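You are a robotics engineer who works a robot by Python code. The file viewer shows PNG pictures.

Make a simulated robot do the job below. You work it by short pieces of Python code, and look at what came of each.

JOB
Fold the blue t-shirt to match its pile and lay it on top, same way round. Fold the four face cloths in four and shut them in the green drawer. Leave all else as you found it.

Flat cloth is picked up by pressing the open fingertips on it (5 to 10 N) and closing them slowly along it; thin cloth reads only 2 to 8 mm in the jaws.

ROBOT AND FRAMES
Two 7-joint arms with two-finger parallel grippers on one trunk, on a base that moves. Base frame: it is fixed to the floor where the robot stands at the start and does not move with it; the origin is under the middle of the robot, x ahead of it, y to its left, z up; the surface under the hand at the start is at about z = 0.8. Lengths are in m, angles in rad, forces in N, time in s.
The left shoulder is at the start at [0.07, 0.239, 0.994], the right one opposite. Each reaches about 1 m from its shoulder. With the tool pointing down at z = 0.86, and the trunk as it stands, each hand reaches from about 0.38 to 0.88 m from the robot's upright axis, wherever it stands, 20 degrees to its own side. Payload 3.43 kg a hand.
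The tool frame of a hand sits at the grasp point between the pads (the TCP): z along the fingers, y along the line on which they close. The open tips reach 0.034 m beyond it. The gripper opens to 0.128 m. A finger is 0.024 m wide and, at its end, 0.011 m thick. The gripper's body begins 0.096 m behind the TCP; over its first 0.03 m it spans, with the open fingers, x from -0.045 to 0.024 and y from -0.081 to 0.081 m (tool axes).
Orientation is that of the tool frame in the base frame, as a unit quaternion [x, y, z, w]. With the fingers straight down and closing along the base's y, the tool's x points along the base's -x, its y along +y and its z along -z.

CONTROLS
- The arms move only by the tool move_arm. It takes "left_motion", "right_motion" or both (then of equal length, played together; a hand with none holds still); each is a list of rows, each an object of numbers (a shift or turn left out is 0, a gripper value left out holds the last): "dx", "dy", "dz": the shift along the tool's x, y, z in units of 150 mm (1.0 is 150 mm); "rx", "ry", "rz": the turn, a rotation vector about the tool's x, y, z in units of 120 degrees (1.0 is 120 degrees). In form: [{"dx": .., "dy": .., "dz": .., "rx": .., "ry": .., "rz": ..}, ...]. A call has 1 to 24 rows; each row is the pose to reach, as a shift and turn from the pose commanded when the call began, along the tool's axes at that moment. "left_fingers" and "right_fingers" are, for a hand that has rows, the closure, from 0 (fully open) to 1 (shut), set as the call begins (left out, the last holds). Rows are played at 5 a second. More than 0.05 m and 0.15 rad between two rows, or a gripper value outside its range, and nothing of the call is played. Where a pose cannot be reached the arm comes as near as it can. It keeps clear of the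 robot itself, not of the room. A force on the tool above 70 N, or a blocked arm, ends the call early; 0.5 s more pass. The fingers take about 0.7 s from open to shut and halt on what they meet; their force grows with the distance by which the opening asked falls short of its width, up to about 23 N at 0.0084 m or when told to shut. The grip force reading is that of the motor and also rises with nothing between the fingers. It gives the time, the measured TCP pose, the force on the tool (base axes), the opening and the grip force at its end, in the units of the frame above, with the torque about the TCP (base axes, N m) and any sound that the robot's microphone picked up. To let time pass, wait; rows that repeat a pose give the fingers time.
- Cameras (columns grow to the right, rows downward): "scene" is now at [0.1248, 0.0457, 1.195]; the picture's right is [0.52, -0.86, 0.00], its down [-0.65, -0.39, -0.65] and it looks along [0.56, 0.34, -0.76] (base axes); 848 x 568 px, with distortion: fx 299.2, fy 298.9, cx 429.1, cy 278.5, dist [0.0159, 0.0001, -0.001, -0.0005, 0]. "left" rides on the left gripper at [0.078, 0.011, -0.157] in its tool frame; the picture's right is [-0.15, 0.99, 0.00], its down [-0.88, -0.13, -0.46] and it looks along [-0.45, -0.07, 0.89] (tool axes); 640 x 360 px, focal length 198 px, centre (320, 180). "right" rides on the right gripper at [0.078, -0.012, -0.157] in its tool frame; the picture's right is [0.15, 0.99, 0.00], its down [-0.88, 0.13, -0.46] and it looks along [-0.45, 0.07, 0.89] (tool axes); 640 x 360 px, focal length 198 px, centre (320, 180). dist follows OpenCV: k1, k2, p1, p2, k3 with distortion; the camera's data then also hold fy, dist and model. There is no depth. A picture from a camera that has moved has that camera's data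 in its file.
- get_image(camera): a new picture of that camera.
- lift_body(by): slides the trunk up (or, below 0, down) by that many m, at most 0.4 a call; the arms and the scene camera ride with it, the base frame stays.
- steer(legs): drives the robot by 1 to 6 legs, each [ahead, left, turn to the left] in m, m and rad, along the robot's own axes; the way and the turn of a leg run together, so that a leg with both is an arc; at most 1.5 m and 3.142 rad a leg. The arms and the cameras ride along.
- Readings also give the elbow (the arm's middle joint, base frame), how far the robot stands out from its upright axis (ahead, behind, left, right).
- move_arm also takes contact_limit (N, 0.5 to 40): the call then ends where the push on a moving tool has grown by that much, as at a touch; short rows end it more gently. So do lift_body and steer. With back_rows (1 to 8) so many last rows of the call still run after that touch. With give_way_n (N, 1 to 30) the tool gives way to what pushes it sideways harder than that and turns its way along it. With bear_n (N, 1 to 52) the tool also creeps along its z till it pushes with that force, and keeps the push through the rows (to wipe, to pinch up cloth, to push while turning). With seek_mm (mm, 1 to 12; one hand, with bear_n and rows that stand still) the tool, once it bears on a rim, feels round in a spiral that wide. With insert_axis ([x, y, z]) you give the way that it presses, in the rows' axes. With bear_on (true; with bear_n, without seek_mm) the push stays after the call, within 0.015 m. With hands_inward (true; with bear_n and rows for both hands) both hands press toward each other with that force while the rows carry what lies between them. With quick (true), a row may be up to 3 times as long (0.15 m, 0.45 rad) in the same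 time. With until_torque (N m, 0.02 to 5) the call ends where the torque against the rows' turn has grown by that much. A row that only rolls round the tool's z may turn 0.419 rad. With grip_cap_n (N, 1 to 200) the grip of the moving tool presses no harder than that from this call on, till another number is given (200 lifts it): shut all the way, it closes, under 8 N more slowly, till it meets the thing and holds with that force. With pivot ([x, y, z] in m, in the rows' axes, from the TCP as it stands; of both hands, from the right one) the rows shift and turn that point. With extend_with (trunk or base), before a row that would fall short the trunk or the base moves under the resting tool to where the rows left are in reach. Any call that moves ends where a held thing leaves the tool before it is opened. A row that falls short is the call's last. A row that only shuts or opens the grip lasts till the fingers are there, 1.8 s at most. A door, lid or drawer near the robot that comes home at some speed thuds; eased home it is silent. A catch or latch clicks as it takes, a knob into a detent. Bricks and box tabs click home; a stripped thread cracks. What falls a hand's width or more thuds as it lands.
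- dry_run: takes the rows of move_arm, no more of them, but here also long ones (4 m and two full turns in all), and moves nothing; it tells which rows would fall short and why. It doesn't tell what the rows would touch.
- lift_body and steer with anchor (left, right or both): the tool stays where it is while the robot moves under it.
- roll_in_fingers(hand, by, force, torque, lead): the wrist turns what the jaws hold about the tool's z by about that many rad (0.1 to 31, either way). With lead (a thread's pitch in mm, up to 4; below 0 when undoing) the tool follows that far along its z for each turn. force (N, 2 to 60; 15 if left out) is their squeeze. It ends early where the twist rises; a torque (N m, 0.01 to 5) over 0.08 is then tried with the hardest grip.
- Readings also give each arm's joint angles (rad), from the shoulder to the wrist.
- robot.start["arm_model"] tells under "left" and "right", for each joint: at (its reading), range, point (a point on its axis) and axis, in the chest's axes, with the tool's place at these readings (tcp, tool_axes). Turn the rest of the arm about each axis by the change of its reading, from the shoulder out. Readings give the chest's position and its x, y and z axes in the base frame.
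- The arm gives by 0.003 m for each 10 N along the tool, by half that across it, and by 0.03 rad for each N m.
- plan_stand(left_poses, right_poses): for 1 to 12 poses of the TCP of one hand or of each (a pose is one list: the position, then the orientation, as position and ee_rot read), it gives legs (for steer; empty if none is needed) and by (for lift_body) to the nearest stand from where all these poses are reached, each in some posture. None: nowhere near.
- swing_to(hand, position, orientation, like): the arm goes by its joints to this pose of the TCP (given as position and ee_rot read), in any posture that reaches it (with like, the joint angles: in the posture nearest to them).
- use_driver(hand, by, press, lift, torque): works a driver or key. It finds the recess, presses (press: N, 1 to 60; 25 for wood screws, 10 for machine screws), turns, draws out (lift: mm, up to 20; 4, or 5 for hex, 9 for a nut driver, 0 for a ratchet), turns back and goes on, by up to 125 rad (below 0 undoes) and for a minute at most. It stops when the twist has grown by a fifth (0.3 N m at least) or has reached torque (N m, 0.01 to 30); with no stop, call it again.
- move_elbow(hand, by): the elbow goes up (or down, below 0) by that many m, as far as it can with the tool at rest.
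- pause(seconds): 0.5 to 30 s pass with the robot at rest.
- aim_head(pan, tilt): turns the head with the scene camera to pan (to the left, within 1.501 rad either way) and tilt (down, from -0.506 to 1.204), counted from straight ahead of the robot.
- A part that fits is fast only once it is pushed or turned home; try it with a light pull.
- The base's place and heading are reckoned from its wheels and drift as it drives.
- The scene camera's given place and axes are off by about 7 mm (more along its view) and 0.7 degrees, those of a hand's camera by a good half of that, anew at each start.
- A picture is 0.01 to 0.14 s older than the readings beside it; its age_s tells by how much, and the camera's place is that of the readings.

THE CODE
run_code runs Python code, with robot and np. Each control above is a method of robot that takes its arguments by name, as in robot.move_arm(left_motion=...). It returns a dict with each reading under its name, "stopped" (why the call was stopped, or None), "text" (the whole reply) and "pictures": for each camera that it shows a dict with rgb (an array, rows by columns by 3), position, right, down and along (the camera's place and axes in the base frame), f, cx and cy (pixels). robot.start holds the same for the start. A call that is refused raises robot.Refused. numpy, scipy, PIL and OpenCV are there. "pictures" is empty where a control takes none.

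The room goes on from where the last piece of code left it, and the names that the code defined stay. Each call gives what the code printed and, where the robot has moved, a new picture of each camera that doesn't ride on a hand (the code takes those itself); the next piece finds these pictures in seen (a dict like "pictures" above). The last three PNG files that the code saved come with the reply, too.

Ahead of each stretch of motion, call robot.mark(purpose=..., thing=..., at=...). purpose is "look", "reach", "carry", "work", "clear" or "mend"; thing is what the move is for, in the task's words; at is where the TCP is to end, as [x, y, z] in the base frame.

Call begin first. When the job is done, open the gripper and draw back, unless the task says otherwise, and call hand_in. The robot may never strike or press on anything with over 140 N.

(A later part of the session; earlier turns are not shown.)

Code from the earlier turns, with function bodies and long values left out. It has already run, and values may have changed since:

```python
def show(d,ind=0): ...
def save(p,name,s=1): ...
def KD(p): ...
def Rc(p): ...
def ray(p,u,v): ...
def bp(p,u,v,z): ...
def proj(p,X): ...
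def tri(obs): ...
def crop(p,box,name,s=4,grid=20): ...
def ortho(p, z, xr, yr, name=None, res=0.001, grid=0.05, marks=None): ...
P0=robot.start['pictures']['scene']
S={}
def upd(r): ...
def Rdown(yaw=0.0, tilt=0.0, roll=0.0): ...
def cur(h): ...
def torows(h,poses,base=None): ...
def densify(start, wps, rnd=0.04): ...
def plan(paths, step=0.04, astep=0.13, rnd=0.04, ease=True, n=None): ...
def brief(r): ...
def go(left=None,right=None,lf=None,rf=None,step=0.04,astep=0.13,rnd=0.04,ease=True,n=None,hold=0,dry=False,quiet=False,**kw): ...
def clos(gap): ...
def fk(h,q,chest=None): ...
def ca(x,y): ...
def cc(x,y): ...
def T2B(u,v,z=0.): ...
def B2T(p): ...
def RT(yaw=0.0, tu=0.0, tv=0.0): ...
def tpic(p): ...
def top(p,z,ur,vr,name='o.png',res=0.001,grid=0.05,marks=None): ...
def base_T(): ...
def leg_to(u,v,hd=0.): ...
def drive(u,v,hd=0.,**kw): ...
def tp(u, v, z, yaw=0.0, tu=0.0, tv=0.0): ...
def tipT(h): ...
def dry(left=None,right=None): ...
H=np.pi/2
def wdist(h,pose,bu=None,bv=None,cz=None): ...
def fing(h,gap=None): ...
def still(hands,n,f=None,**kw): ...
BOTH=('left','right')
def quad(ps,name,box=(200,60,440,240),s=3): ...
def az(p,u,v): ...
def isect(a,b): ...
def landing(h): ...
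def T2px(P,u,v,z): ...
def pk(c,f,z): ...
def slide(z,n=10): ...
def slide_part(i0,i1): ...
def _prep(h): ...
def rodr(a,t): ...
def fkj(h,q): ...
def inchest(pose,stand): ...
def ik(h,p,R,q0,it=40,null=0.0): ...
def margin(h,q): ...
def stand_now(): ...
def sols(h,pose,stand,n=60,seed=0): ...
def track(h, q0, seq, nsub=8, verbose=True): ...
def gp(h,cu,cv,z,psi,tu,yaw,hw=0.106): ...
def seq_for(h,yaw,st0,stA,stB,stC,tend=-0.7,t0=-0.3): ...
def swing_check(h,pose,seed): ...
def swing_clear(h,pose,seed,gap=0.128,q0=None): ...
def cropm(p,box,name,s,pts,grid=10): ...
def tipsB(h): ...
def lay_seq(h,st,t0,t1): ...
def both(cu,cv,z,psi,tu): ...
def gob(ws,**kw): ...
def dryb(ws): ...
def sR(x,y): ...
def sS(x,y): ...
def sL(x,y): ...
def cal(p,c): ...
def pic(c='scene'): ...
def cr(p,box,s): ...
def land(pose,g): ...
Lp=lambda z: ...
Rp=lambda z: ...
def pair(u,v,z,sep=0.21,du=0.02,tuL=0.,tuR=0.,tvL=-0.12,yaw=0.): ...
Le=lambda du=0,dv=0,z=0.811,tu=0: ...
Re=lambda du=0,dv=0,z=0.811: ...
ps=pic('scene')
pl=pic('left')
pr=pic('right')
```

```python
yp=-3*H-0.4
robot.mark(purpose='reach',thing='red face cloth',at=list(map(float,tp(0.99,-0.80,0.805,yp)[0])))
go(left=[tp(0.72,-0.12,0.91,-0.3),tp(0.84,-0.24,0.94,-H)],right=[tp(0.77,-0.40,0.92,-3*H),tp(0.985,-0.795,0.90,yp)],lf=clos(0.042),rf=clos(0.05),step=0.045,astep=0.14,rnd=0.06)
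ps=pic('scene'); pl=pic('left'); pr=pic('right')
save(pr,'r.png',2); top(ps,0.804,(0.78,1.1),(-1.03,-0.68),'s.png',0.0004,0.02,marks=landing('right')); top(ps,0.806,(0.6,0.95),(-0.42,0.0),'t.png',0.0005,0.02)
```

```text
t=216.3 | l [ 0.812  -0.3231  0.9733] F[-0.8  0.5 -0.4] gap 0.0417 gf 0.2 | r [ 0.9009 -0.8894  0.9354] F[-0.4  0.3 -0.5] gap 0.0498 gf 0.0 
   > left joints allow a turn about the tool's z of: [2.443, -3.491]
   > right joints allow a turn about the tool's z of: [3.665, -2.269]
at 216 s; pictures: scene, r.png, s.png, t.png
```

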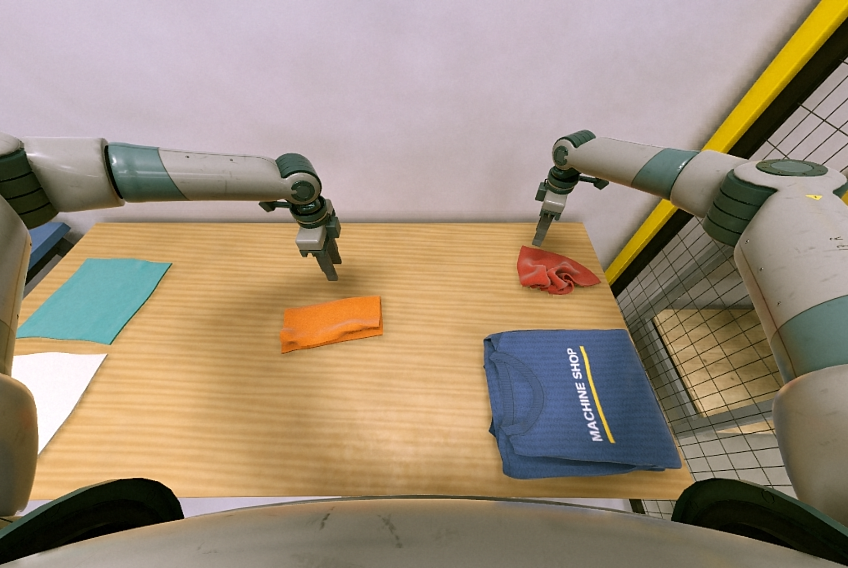

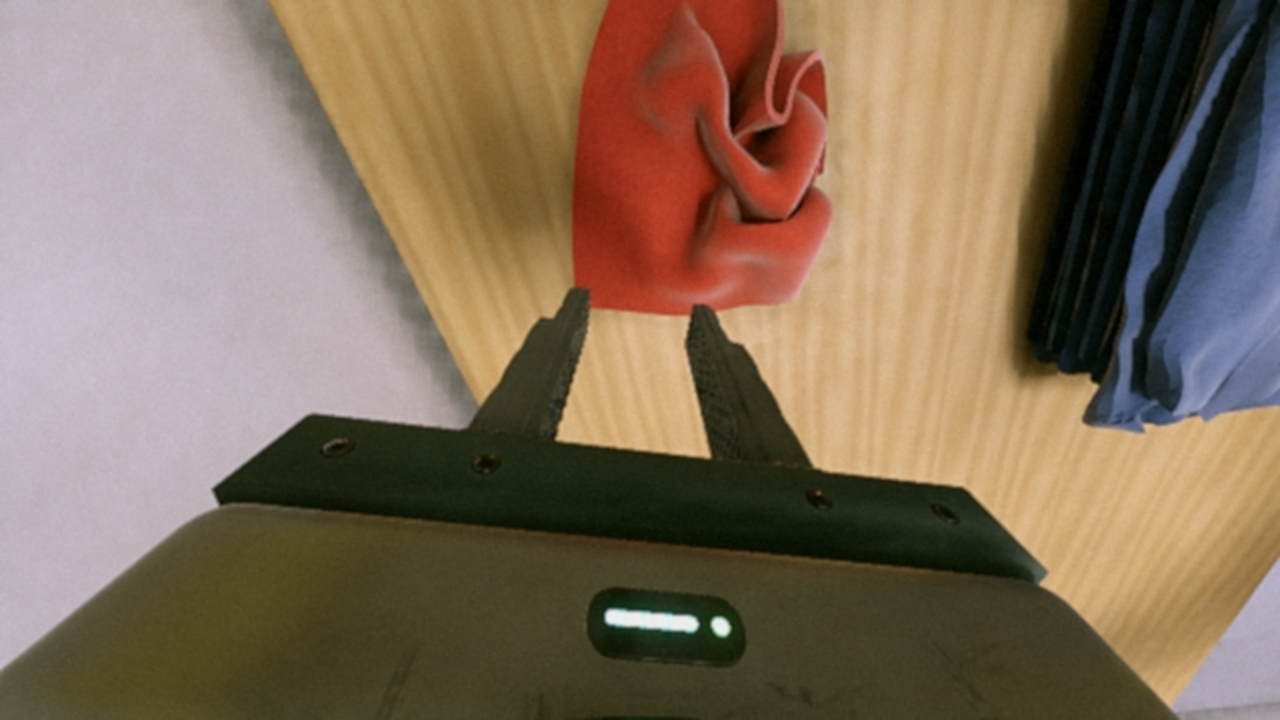

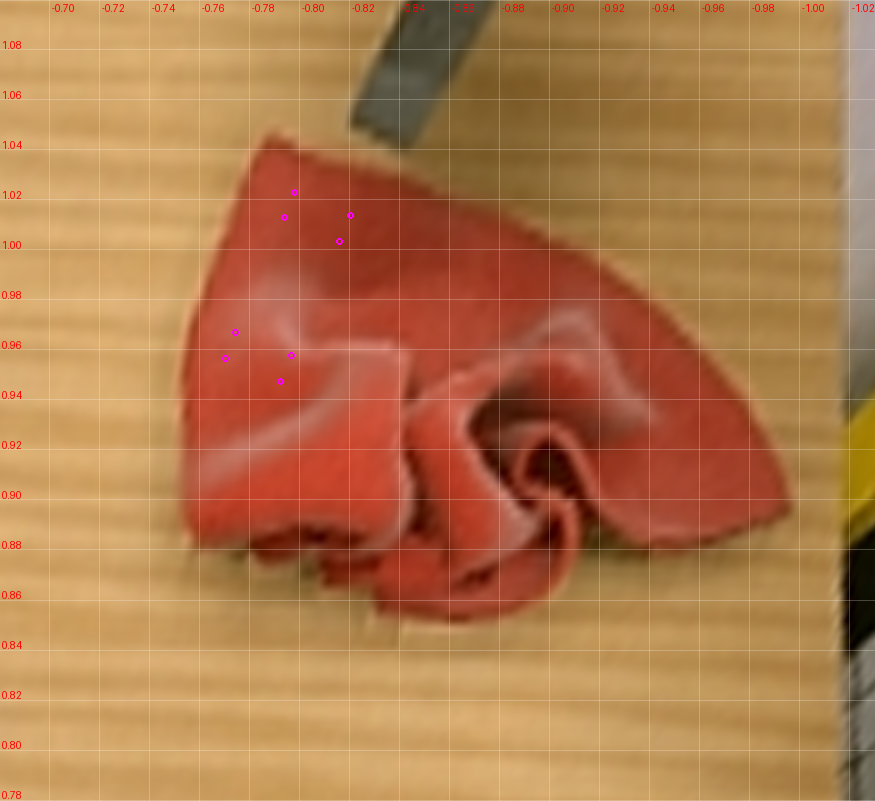

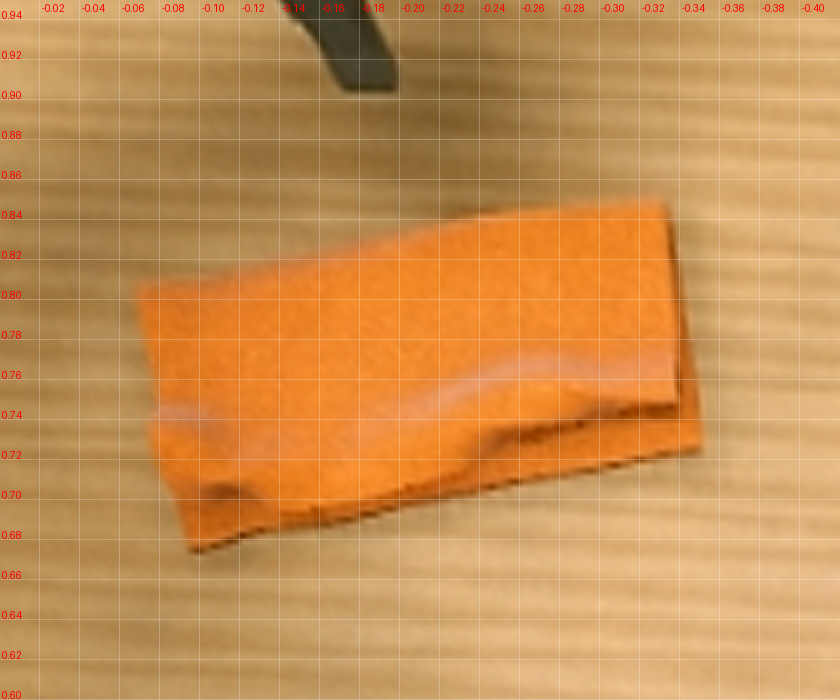

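```python
go(right=[tp(0.994,-0.812,0.86,yp),tp(0.995,-0.815,0.807,yp)],rf=clos(0.036),step=0.035)
still(['right'],3,bear_n=4)
z=tipT('right')[2]; print(z)
robot.mark(purpose='work',thing='red face cloth',at=list(map(float,tp(0.925,-0.505,z,-3*H)[0])))
go(right=[tp(0.925,-0.505,z,-3*H)],step=0.03,bear_n=4)
ps=pic('scene'); pl=pic('left'); pr=pic('right')
save(pr,'r.png',2); save(pl,'l.png',2); top(ps,0.804,(0.72,1.06),(-0.80,-0.36),'s.png',0.0004,0.02)
```

```text
t=217.6 | l [ 0.8121 -0.3229  0.9733] F[-0.8  0.4 -0.5] gap 0.0417 gf 0.1 | r [ 0.9094 -0.9101  0.841 ] F[-0.4  0.1  0.3] gap 0.0360 gf 0.0 
   > right joints allow a turn about the tool's z of: [3.84, -2.094]
t=218.5 | l [ 0.8119 -0.3227  0.9735] F[-0.8  0.4 -0.7] gap 0.0417 gf 0.1 | r [ 0.9093 -0.91    0.8385] F[-0.3  0.2  3.3] gap 0.0360 gf 0.3 
   > right joints allow a turn about the tool's z of: [3.84, -2.094]
0.8045000680678637
t=221.5 | l [ 0.812  -0.3221  0.9732] F[-1.1  0.4 -0.6] gap 0.0417 gf 0.0 | r [ 0.8716 -0.5948  0.8381] F[-0.1 -1.8  4.4] gap 0.0360 gf 0.1 
   > right joints allow a turn about the tool's z of: [4.189, -2.269]
at 221 s; pictures: scene, r.png, l.png, s.png
```

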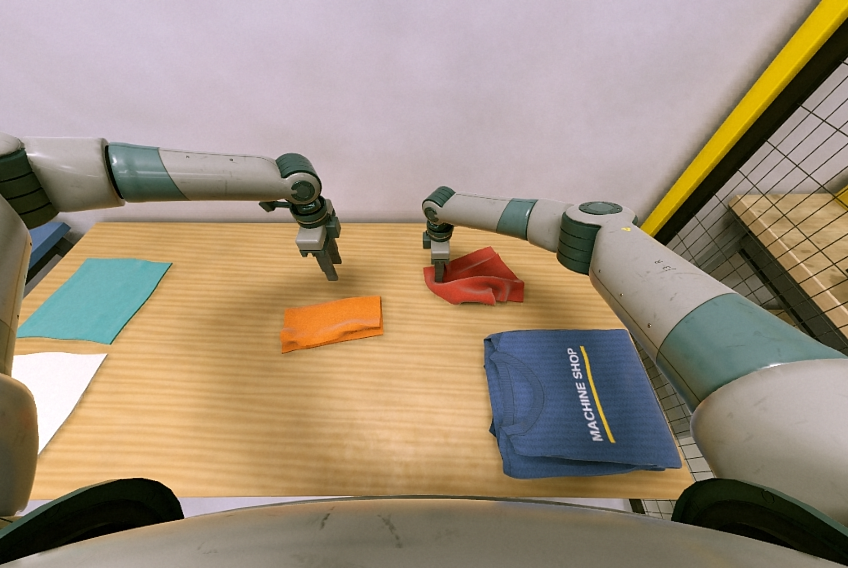

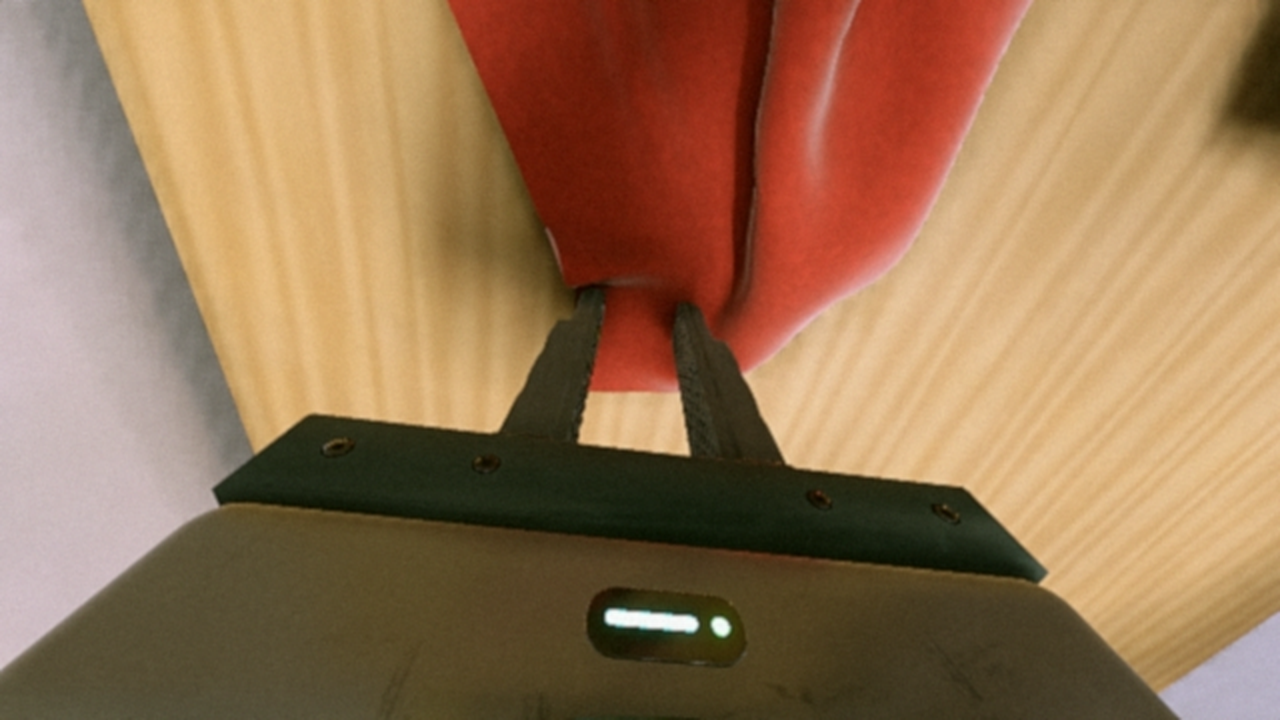

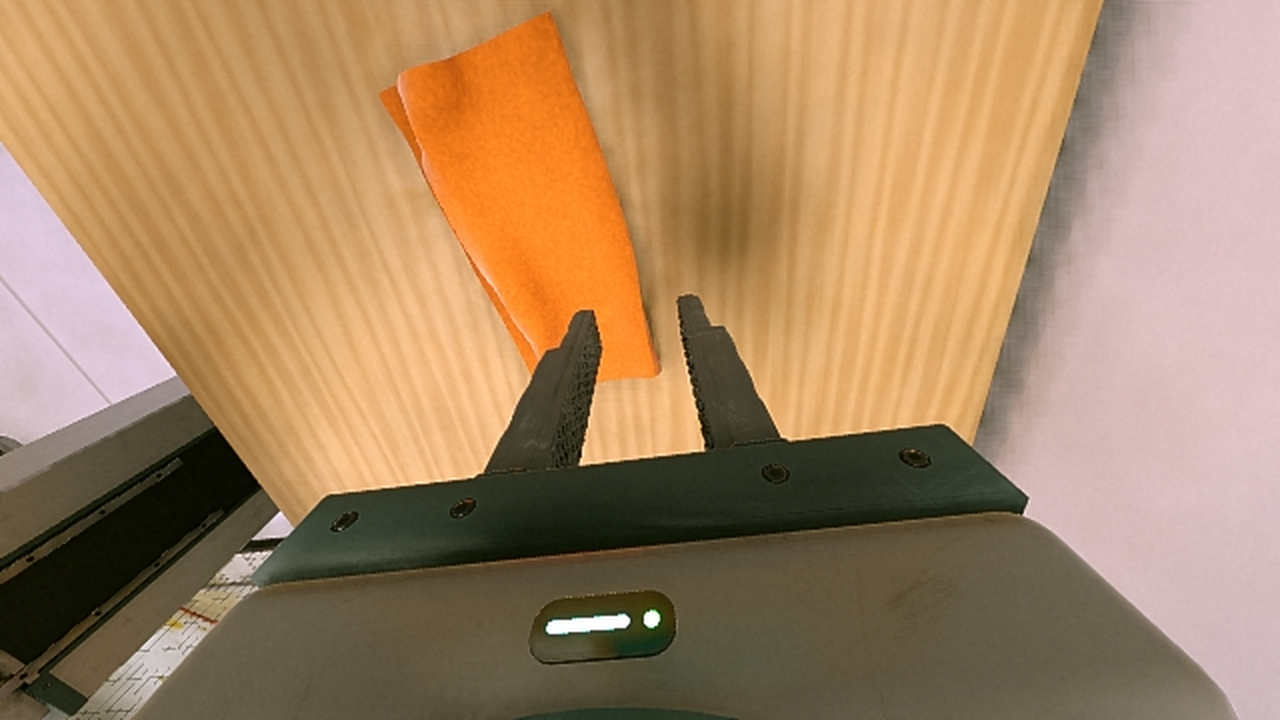

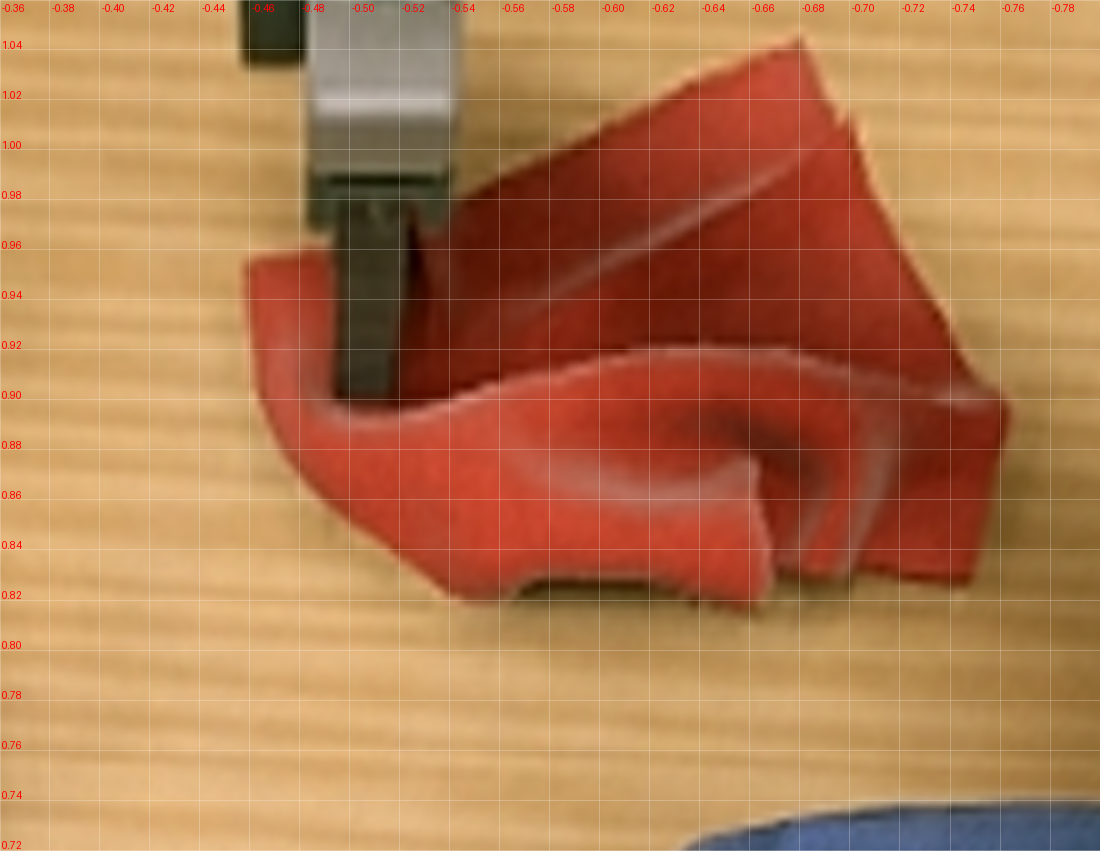

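```python
LR=lambda z: tp(0.933,-0.474,z,-H+0.08)
RR=lambda z: tp(1.014,-0.677,z,-3*H+0.42)
go(left=[tp(0.87,-0.30,0.93,-H),LR(0.88),LR(0.80)],right=[tp(0.925,-0.505,0.89,-3*H),RR(0.88),RR(0.80)],dry=True)
print(S['chest position'],S['trunk travel left (down, up)'])
```

```text
dry 10 rows: every row is in reach
[0.1988, -0.4968, 1.3541] [-0.835, 0.105]
at 221 s; pictures: scene
```

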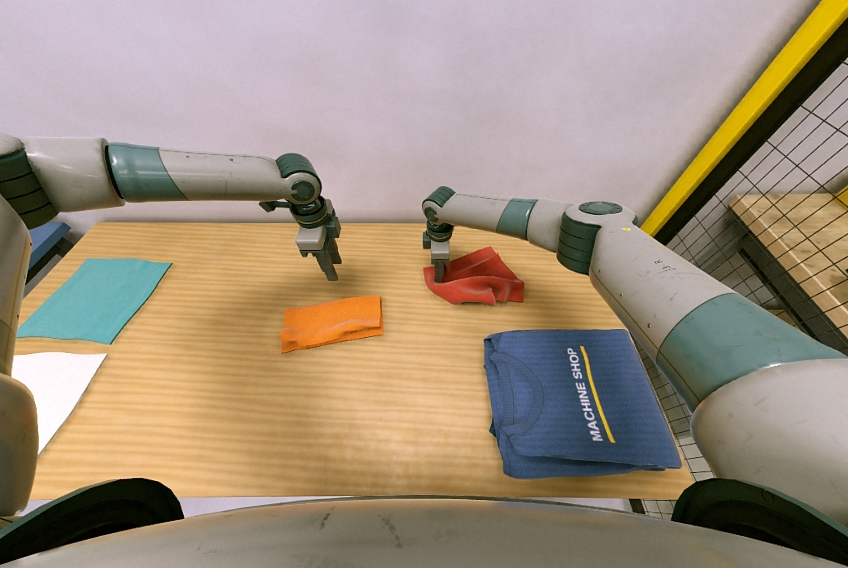

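```python
robot.mark(purpose='reach',thing='red face cloth',at=list(map(float,RR(0.805)[0])))
go(left=[tp(0.85,-0.26,0.94,-H),tp(0.89,-0.36,0.92,-H),LR(0.865)],right=[tp(0.925,-0.505,0.885,-3*H),tp(0.97,-0.60,0.895,-3*H+0.2),RR(0.865)],rf=clos(0.042),step=0.035,rnd=0.03)
ps=pic('scene'); pl=pic('left'); pr=pic('right')
top(pr,0.804,(0.93,1.09),(-0.76,-0.60),'r.png',0.0002,0.02,marks=landing('right')); top(pl,0.804,(0.85,1.01),(-0.56,-0.40),'l.png',0.0002,0.02,marks=landing('left')); top(ps,0.804,(0.72,1.08),(-0.80,-0.36),'s.png',0.0004,0.02,marks=landing('left')+landing('right'))
```

```text
t=224.2 | l [ 0.8801 -0.5666  0.8992] F[ 0.3  0.4 -0.3] gap 0.0417 gf 0.1 | r [ 0.9417 -0.7744  0.8965] F[-0.6  0.4 -0.2] gap 0.0420 gf 0.1 
   > left joints allow a turn about the tool's z of: [2.443, -3.491]
   > right joints allow a turn about the tool's z of: [4.538, -1.396]
at 224 s; pictures: scene, r.png, l.png, s.png
```

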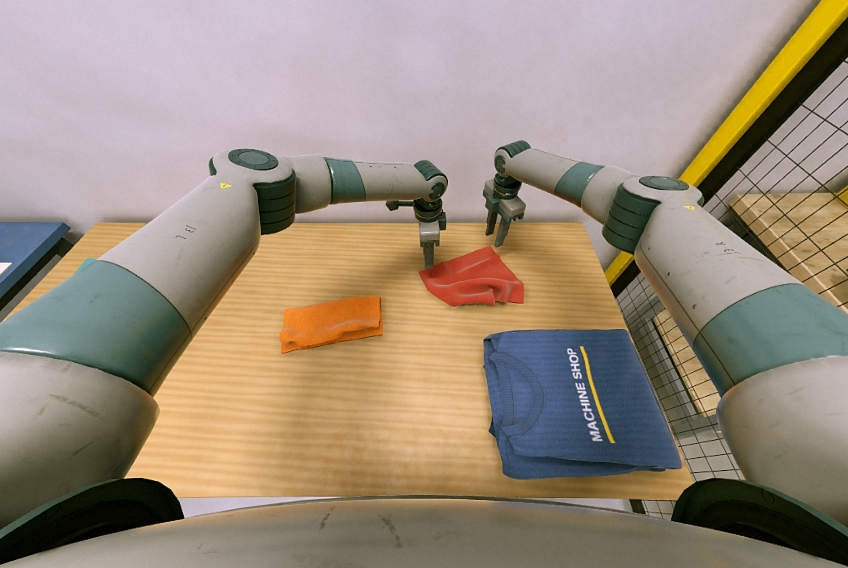

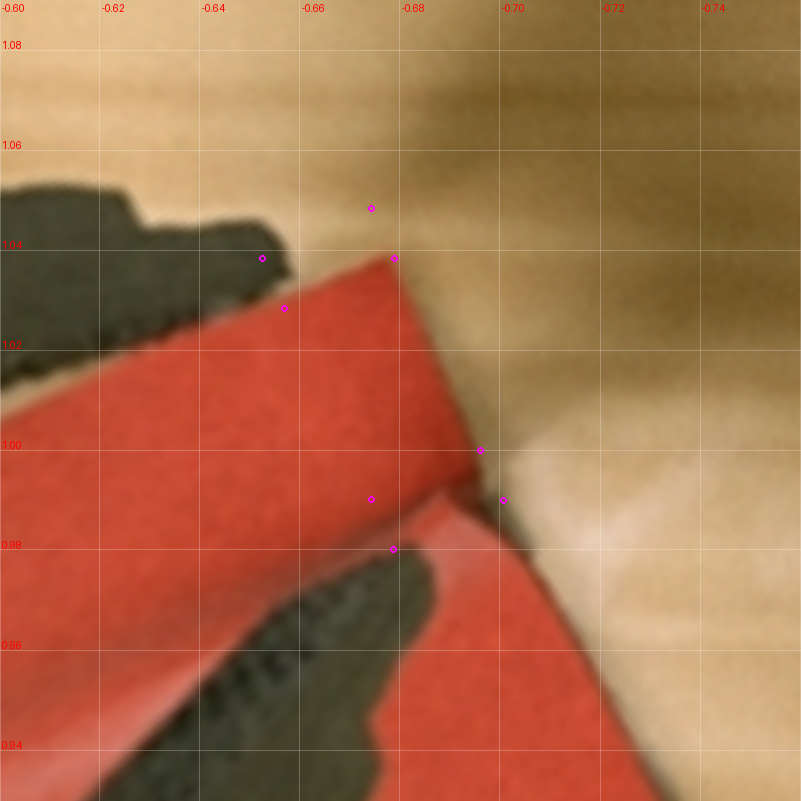

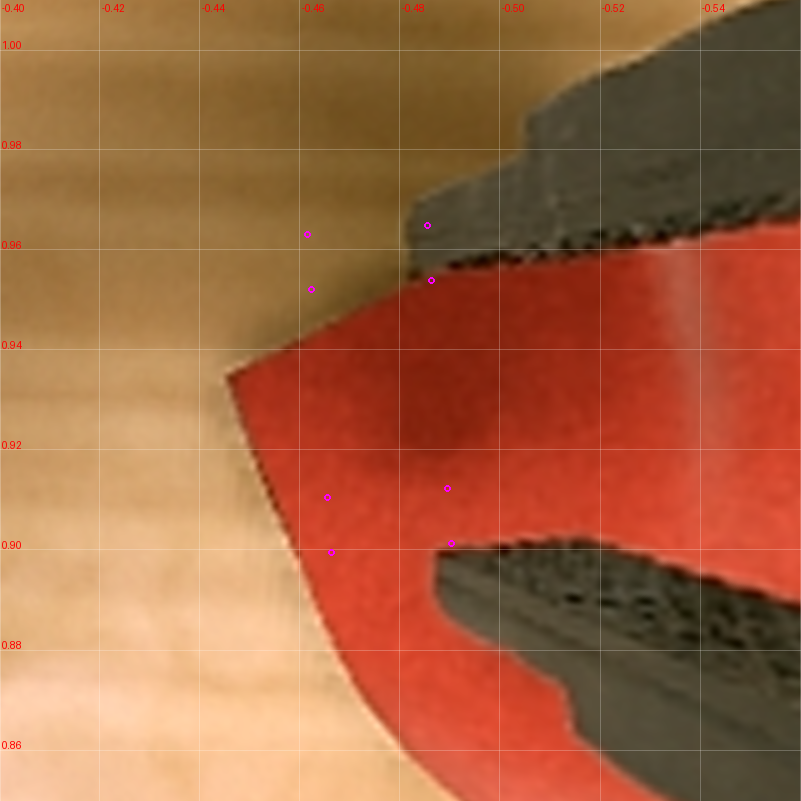

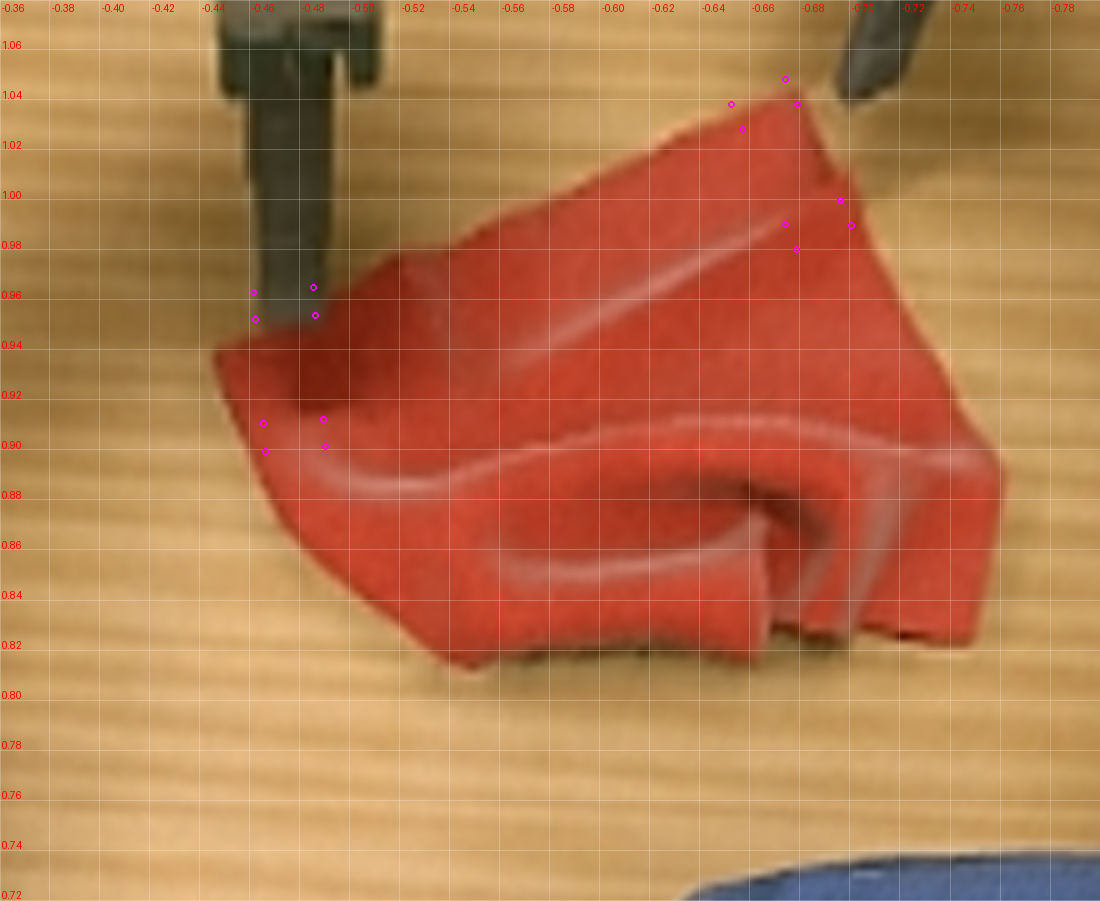

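```python
def cpt(C,a,b,yaw):  # a along the cloth's u axis, b along its v axis
    c,s=np.cos(yaw),np.sin(yaw); return (C[0]+c*a-s*b,C[1]+s*a+c*b)
LR=lambda z: tp(*cpt((0.936,-0.446),-0.028,-0.015,0.42),z,-H+0.42)
RR=lambda z: tp(*cpt((1.039,-0.678),-0.028,0.015,0.42),z,-3*H+0.42)
go(left=[LR(0.84),LR(0.808)],right=[RR(0.84),RR(0.808)],lf=clos(0.038),rf=clos(0.038),step=0.03,rnd=0.015)
still(BOTH,3,bear_n=7)
still(BOTH,5,f=1.0,bear_n=7,grip_cap_n=7)
print(tipT('left'),tipT('right'))
ps=pic('scene'); pl=pic('left'); pr=pic('right')
crop(ps,(395,215,545,315),'s.png',7,10); crop(pl,(200,60,420,240),'l.png',4); crop(pr,(200,60,420,240),'r.png',4)
```

```text
t=225.9 | l [ 0.8651 -0.5603  0.8417] F[-1.   0.1  0.2] gap 0.0375 gf 0.1 | r [ 0.9355 -0.7732  0.8424] F[0.  0.6 1.4] gap 0.0378 gf 0.1 
   > left joints allow a turn about the tool's z of: [2.793, -3.142]
   > right joints allow a turn about the tool's z of: [4.538, -1.396]
t=227.0 | l [ 0.8651 -0.5599  0.8382] F[-1.7  1.2  8. ] gap 0.0375 gf 0.3 | r [ 0.9355 -0.7734  0.8402] F[-0.3  0.4  3. ] gap 0.0378 gf 0.0 
   > left joints allow a turn about the tool's z of: [2.793, -3.142]
   > right joints allow a turn about the tool's z of: [4.538, -1.396]
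t=231.1 | l [ 0.8652 -0.5608  0.8387] F[ 0.8 -1.7  7.1] gap 0.0054 gf 8.3 | r [ 0.9353 -0.7733  0.8393] F[-1.9 -0.6  7.3] gap 0.0060 gf 7.7 
   > left joints allow a turn about the tool's z of: [2.793, -3.142]
   > right joints allow a turn about the tool's z of: [4.538, -1.396]
[ 0.9169 -0.4719  0.8047] [ 1.0079 -0.6762  0.8053]
at 231 s; pictures: scene, s.png, l.png, r.png
```

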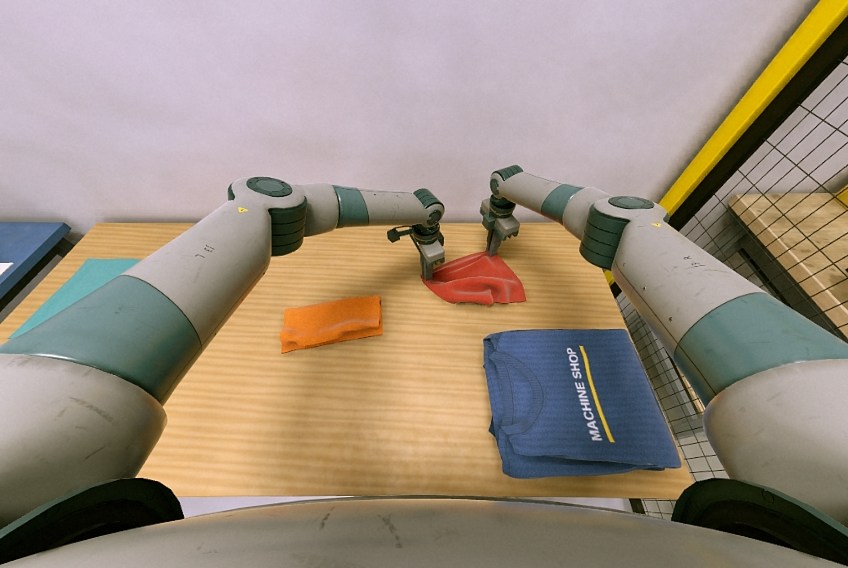

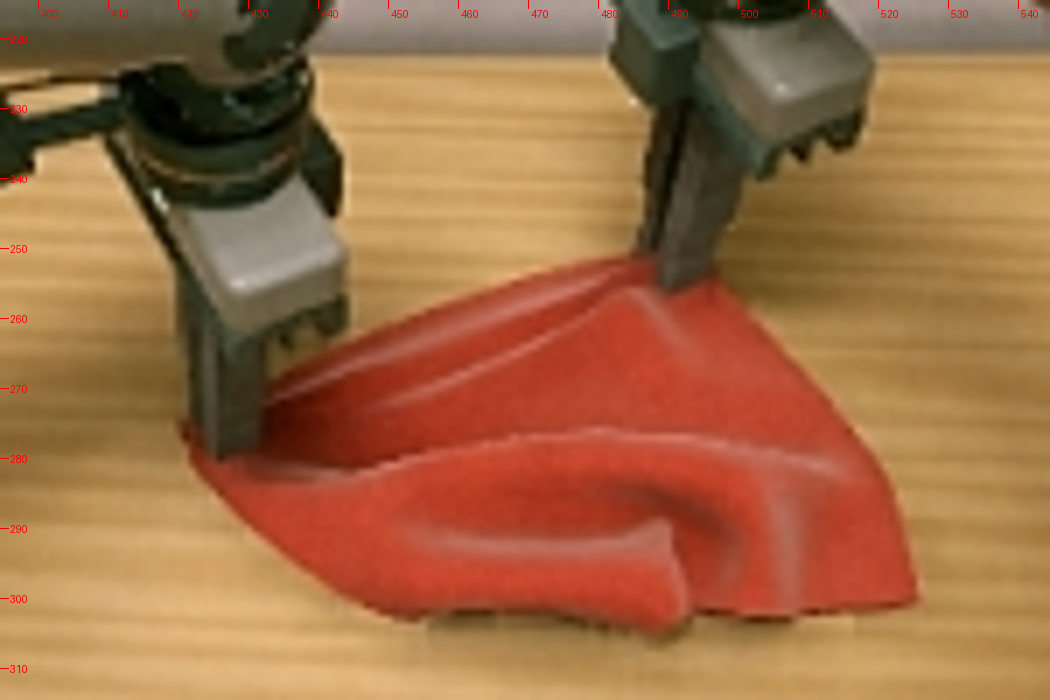

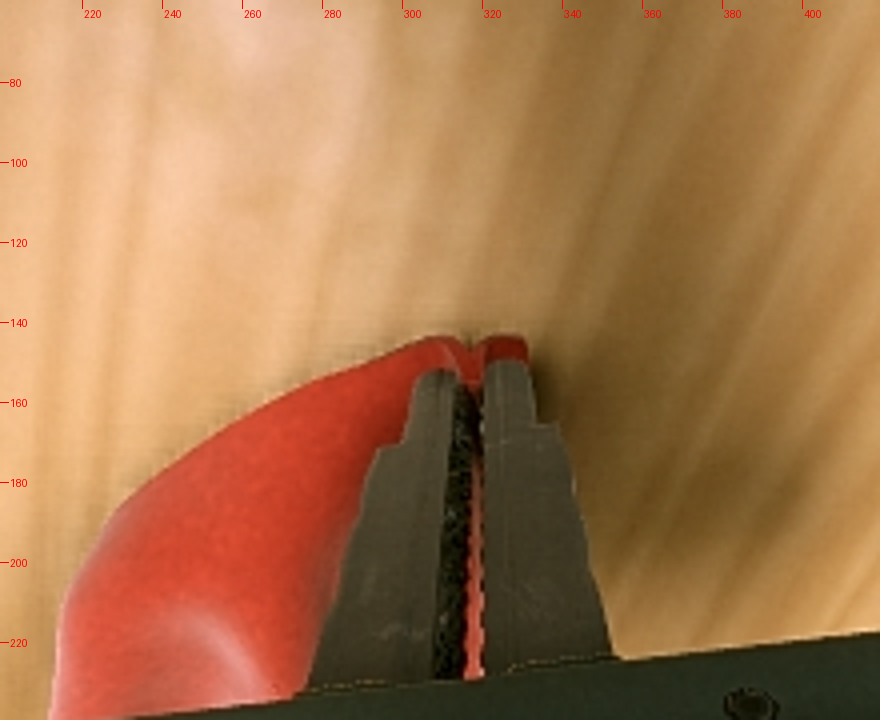

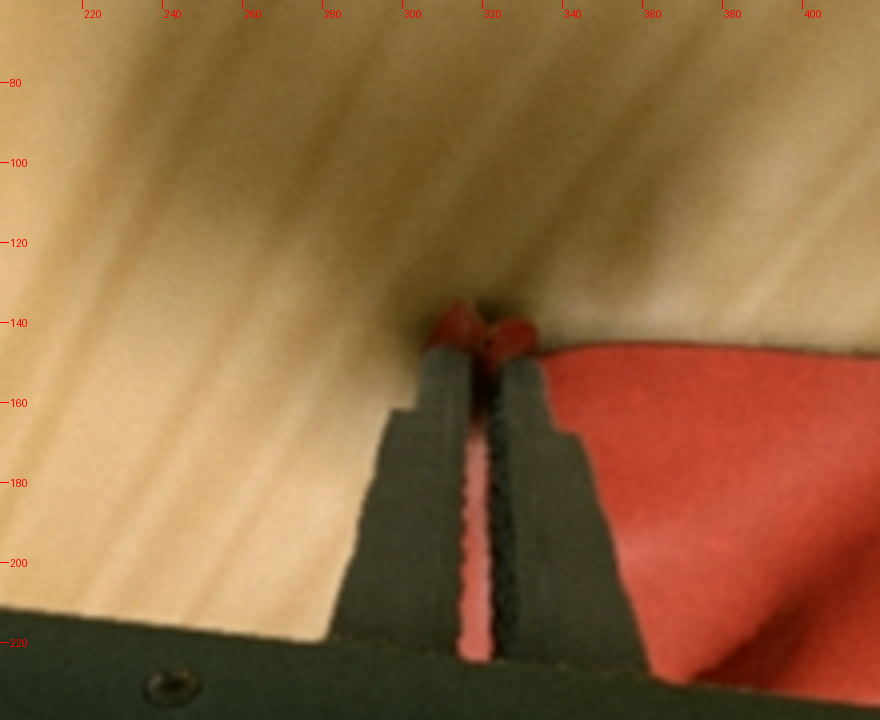

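```python
def pr2(u,v,z,sep=0.228,yaw=0.,tu=0.):
    a=cpt((u,v),0,sep/2,yaw); b=cpt((u,v),0,-sep/2,yaw)
    return tp(*a,z,-H+yaw,tu*np.cos(yaw),tu*np.sin(yaw)), tp(*b,z,-3*H+yaw,tu*np.cos(yaw),tu*np.sin(yaw))
def gop(W,**kw): return go(left=[w[0] for w in W],right=[w[1] for w in W],**kw)
W=[pr2(0.945,-0.575,0.93,0.226,0.36),pr2(0.89,-0.575,1.07,0.228,0.12),pr2(0.825,-0.575,1.11,0.228,0.0)]
robot.mark(purpose='carry',thing='red face cloth',at=list(map(float,pr2(0.75,0.14,1.11)[0][0])))
gop(W,lf=1,rf=1,grip_cap_n=200,step=0.035,rnd=0.06)
ps=pic('scene'); pl=pic('left'); pr=pic('right')
save(pl,'l.png',1.5); save(pr,'r.png',1.5)
print(np.round(base_T(),4))
```

```text
t=234.2 | l [ 0.7744 -0.5421  1.1397] F[ 1.1 -3.  -0.8] gap 0.0045 gf 22.7 | r [ 0.7513 -0.7699  1.1411] F[ 0.1  2.5 -0.4] gap 0.0048 gf 23.3 
   > left joints allow a turn about the tool's z of: [2.793, -3.665]
   > right joints allow a turn about the tool's z of: [3.316, -2.443]
[ 0.2411 -0.4793 -0.009 ]
at 235 s; pictures: scene, l.png, r.png
```

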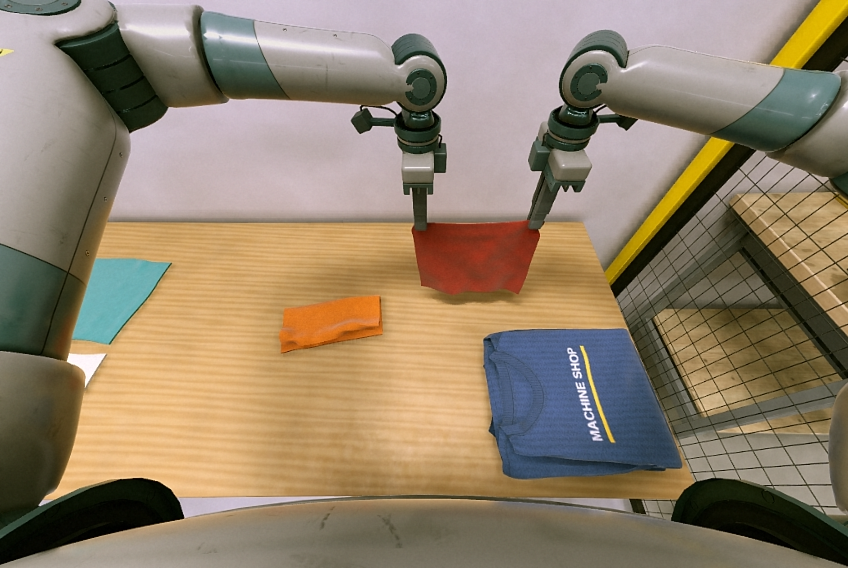

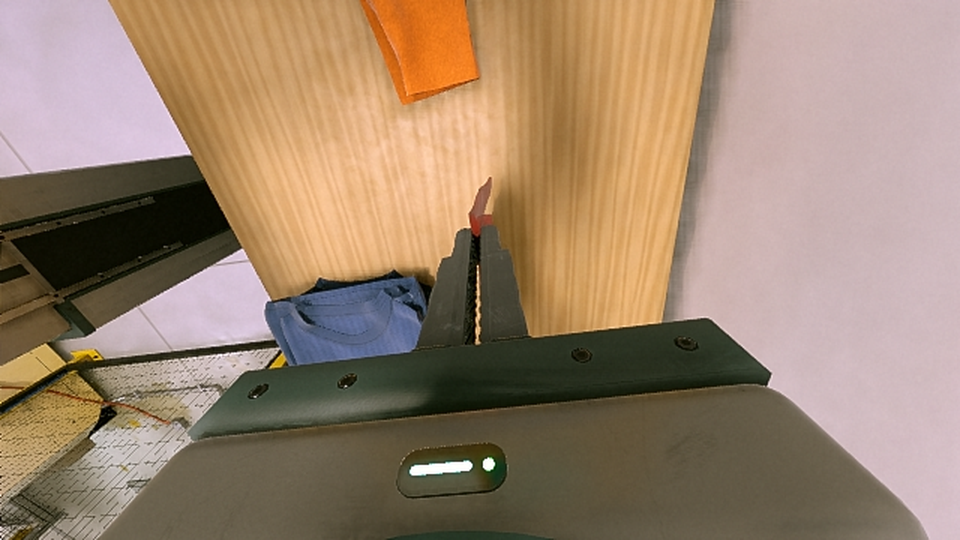

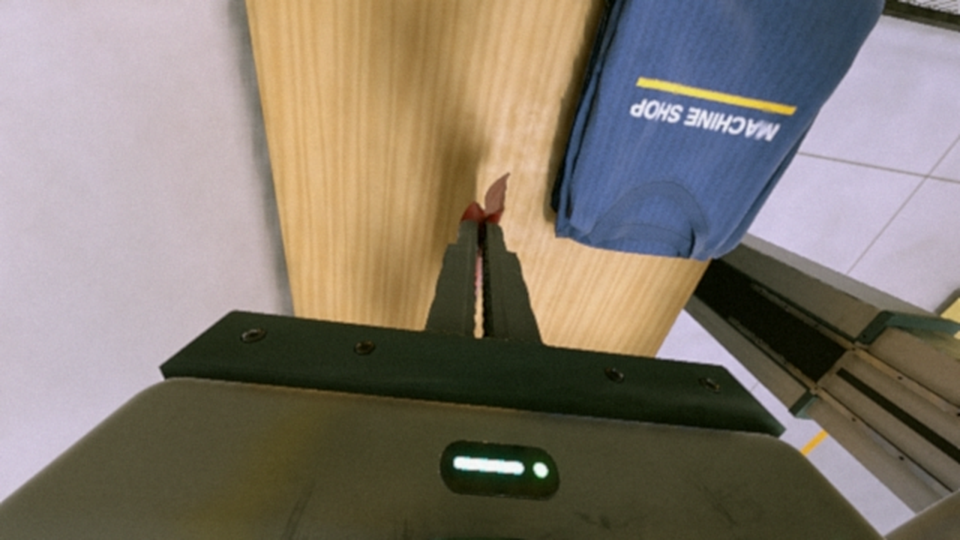

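```python
def azi(p,x,y):
    o,d=ray(p,x,y); o2=B2T(o); d2=B2T(o+d)-o2; return o2[:2],d2[:2]/np.linalg.norm(d2[:2])
def isect(a,b):
    t=np.linalg.solve(np.c_[a[1],-b[1]],b[0]-a[0]); return a[0]+t[0]*a[1]
Ls=[azi(pl,x/1.5,y/1.5) for x,y in[(190,157),(200,178),(226,226),(240,252)]]
Rs=[azi(pr,x/1.5,y/1.5) for x,y in[(684,308),(692,294),(718,258),(745,238)]]
for a in Ls: print([np.round(isect(a,b)-base_T()[:2],3) for b in Rs])
print(S['stands out'])
print({k:(v if k not in('pictures','arm_model') else '') for k,v in robot.start.items() if k not in('text',)}.keys())
save(P0 if 'rgb' in P0 else P0['scene'],'s.png',1.5)
```

```text
[array([-0.054,  0.109]), array([-0.146,  0.111]), array([-0.554,  0.121]), array([-1.107,  0.134])]
[array([0.014, 0.067]), array([-0.058,  0.064]), array([-0.355,  0.05 ]), array([-0.703,  0.034])]
[array([ 0.138, -0.009]), array([ 0.094, -0.018]), array([-0.064, -0.054]), array([-0.214, -0.087])]
[array([ 0.19, -0.04]), array([ 0.156, -0.052]), array([ 0.039, -0.09 ]), array([-0.064, -0.125])]
[0.65, 0.3, 0.41, 0.58]
dict_keys(['stopped', 'time_s', 'left_position', 'left_ee_rot', 'left_ft_force', 'left_ft_torque', 'left_finger_gap', 'left_finger_force', 'left_joint angles', 'left_elbow', 'right_position', 'right_ee_rot', 'right_ft_force', 'right_ft_torque', 'right_finger_gap', 'right_finger_force', 'right_joint angles', 'right_elbow', 'trunk travel left (down, up)', 'robot x, y, heading', 'stands out', 'chest position', 'chest axes', 'head pan, tilt', 'pictures', 'arm_model'])
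at 235 s; pictures: s.png
```

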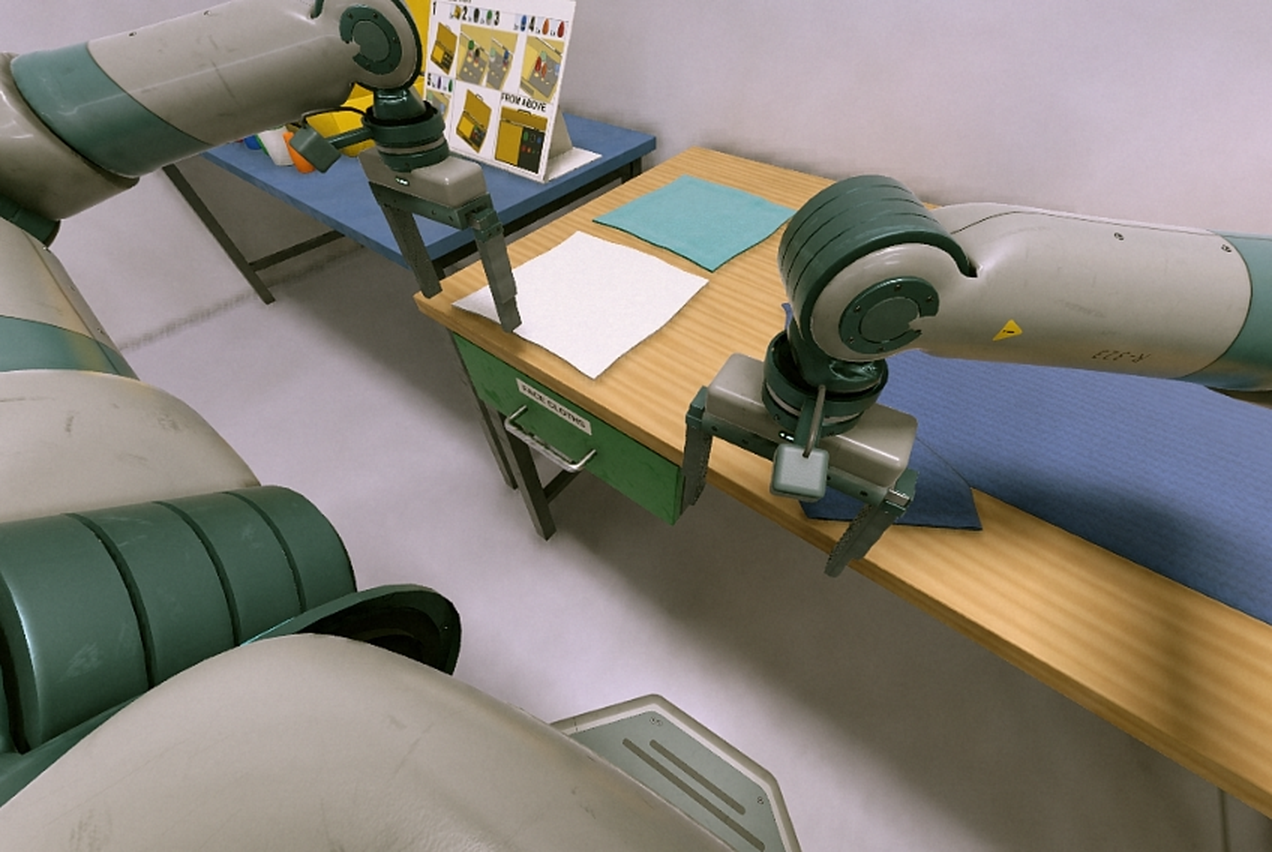

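```python
drive(0.17,0.23,0.0)
print(tipT('left'),tipT('right'))
ps=pic('scene'); pl=pic('left'); pr=pic('right')
save(pl,'l.png',1.5); top(ps,0.803,(0.35,1.2),(-0.45,0.75),'t.png',0.001,0.05)
```

```text
t=241.3 | l [0.7622 0.2057 1.1403] F[-0.6 -2.5 -0.3] gap 0.0045 gf 22.8 | r [ 0.747  -0.0224  1.1414] F[-0.4  2.5 -0.4] gap 0.0048 gf 22.9 
base [0.1524 0.2451 0.027 ]
[0.7379 0.2809 1.1063] [0.7455 0.0523 1.1074]
at 242 s; pictures: scene, l.png, t.png
```

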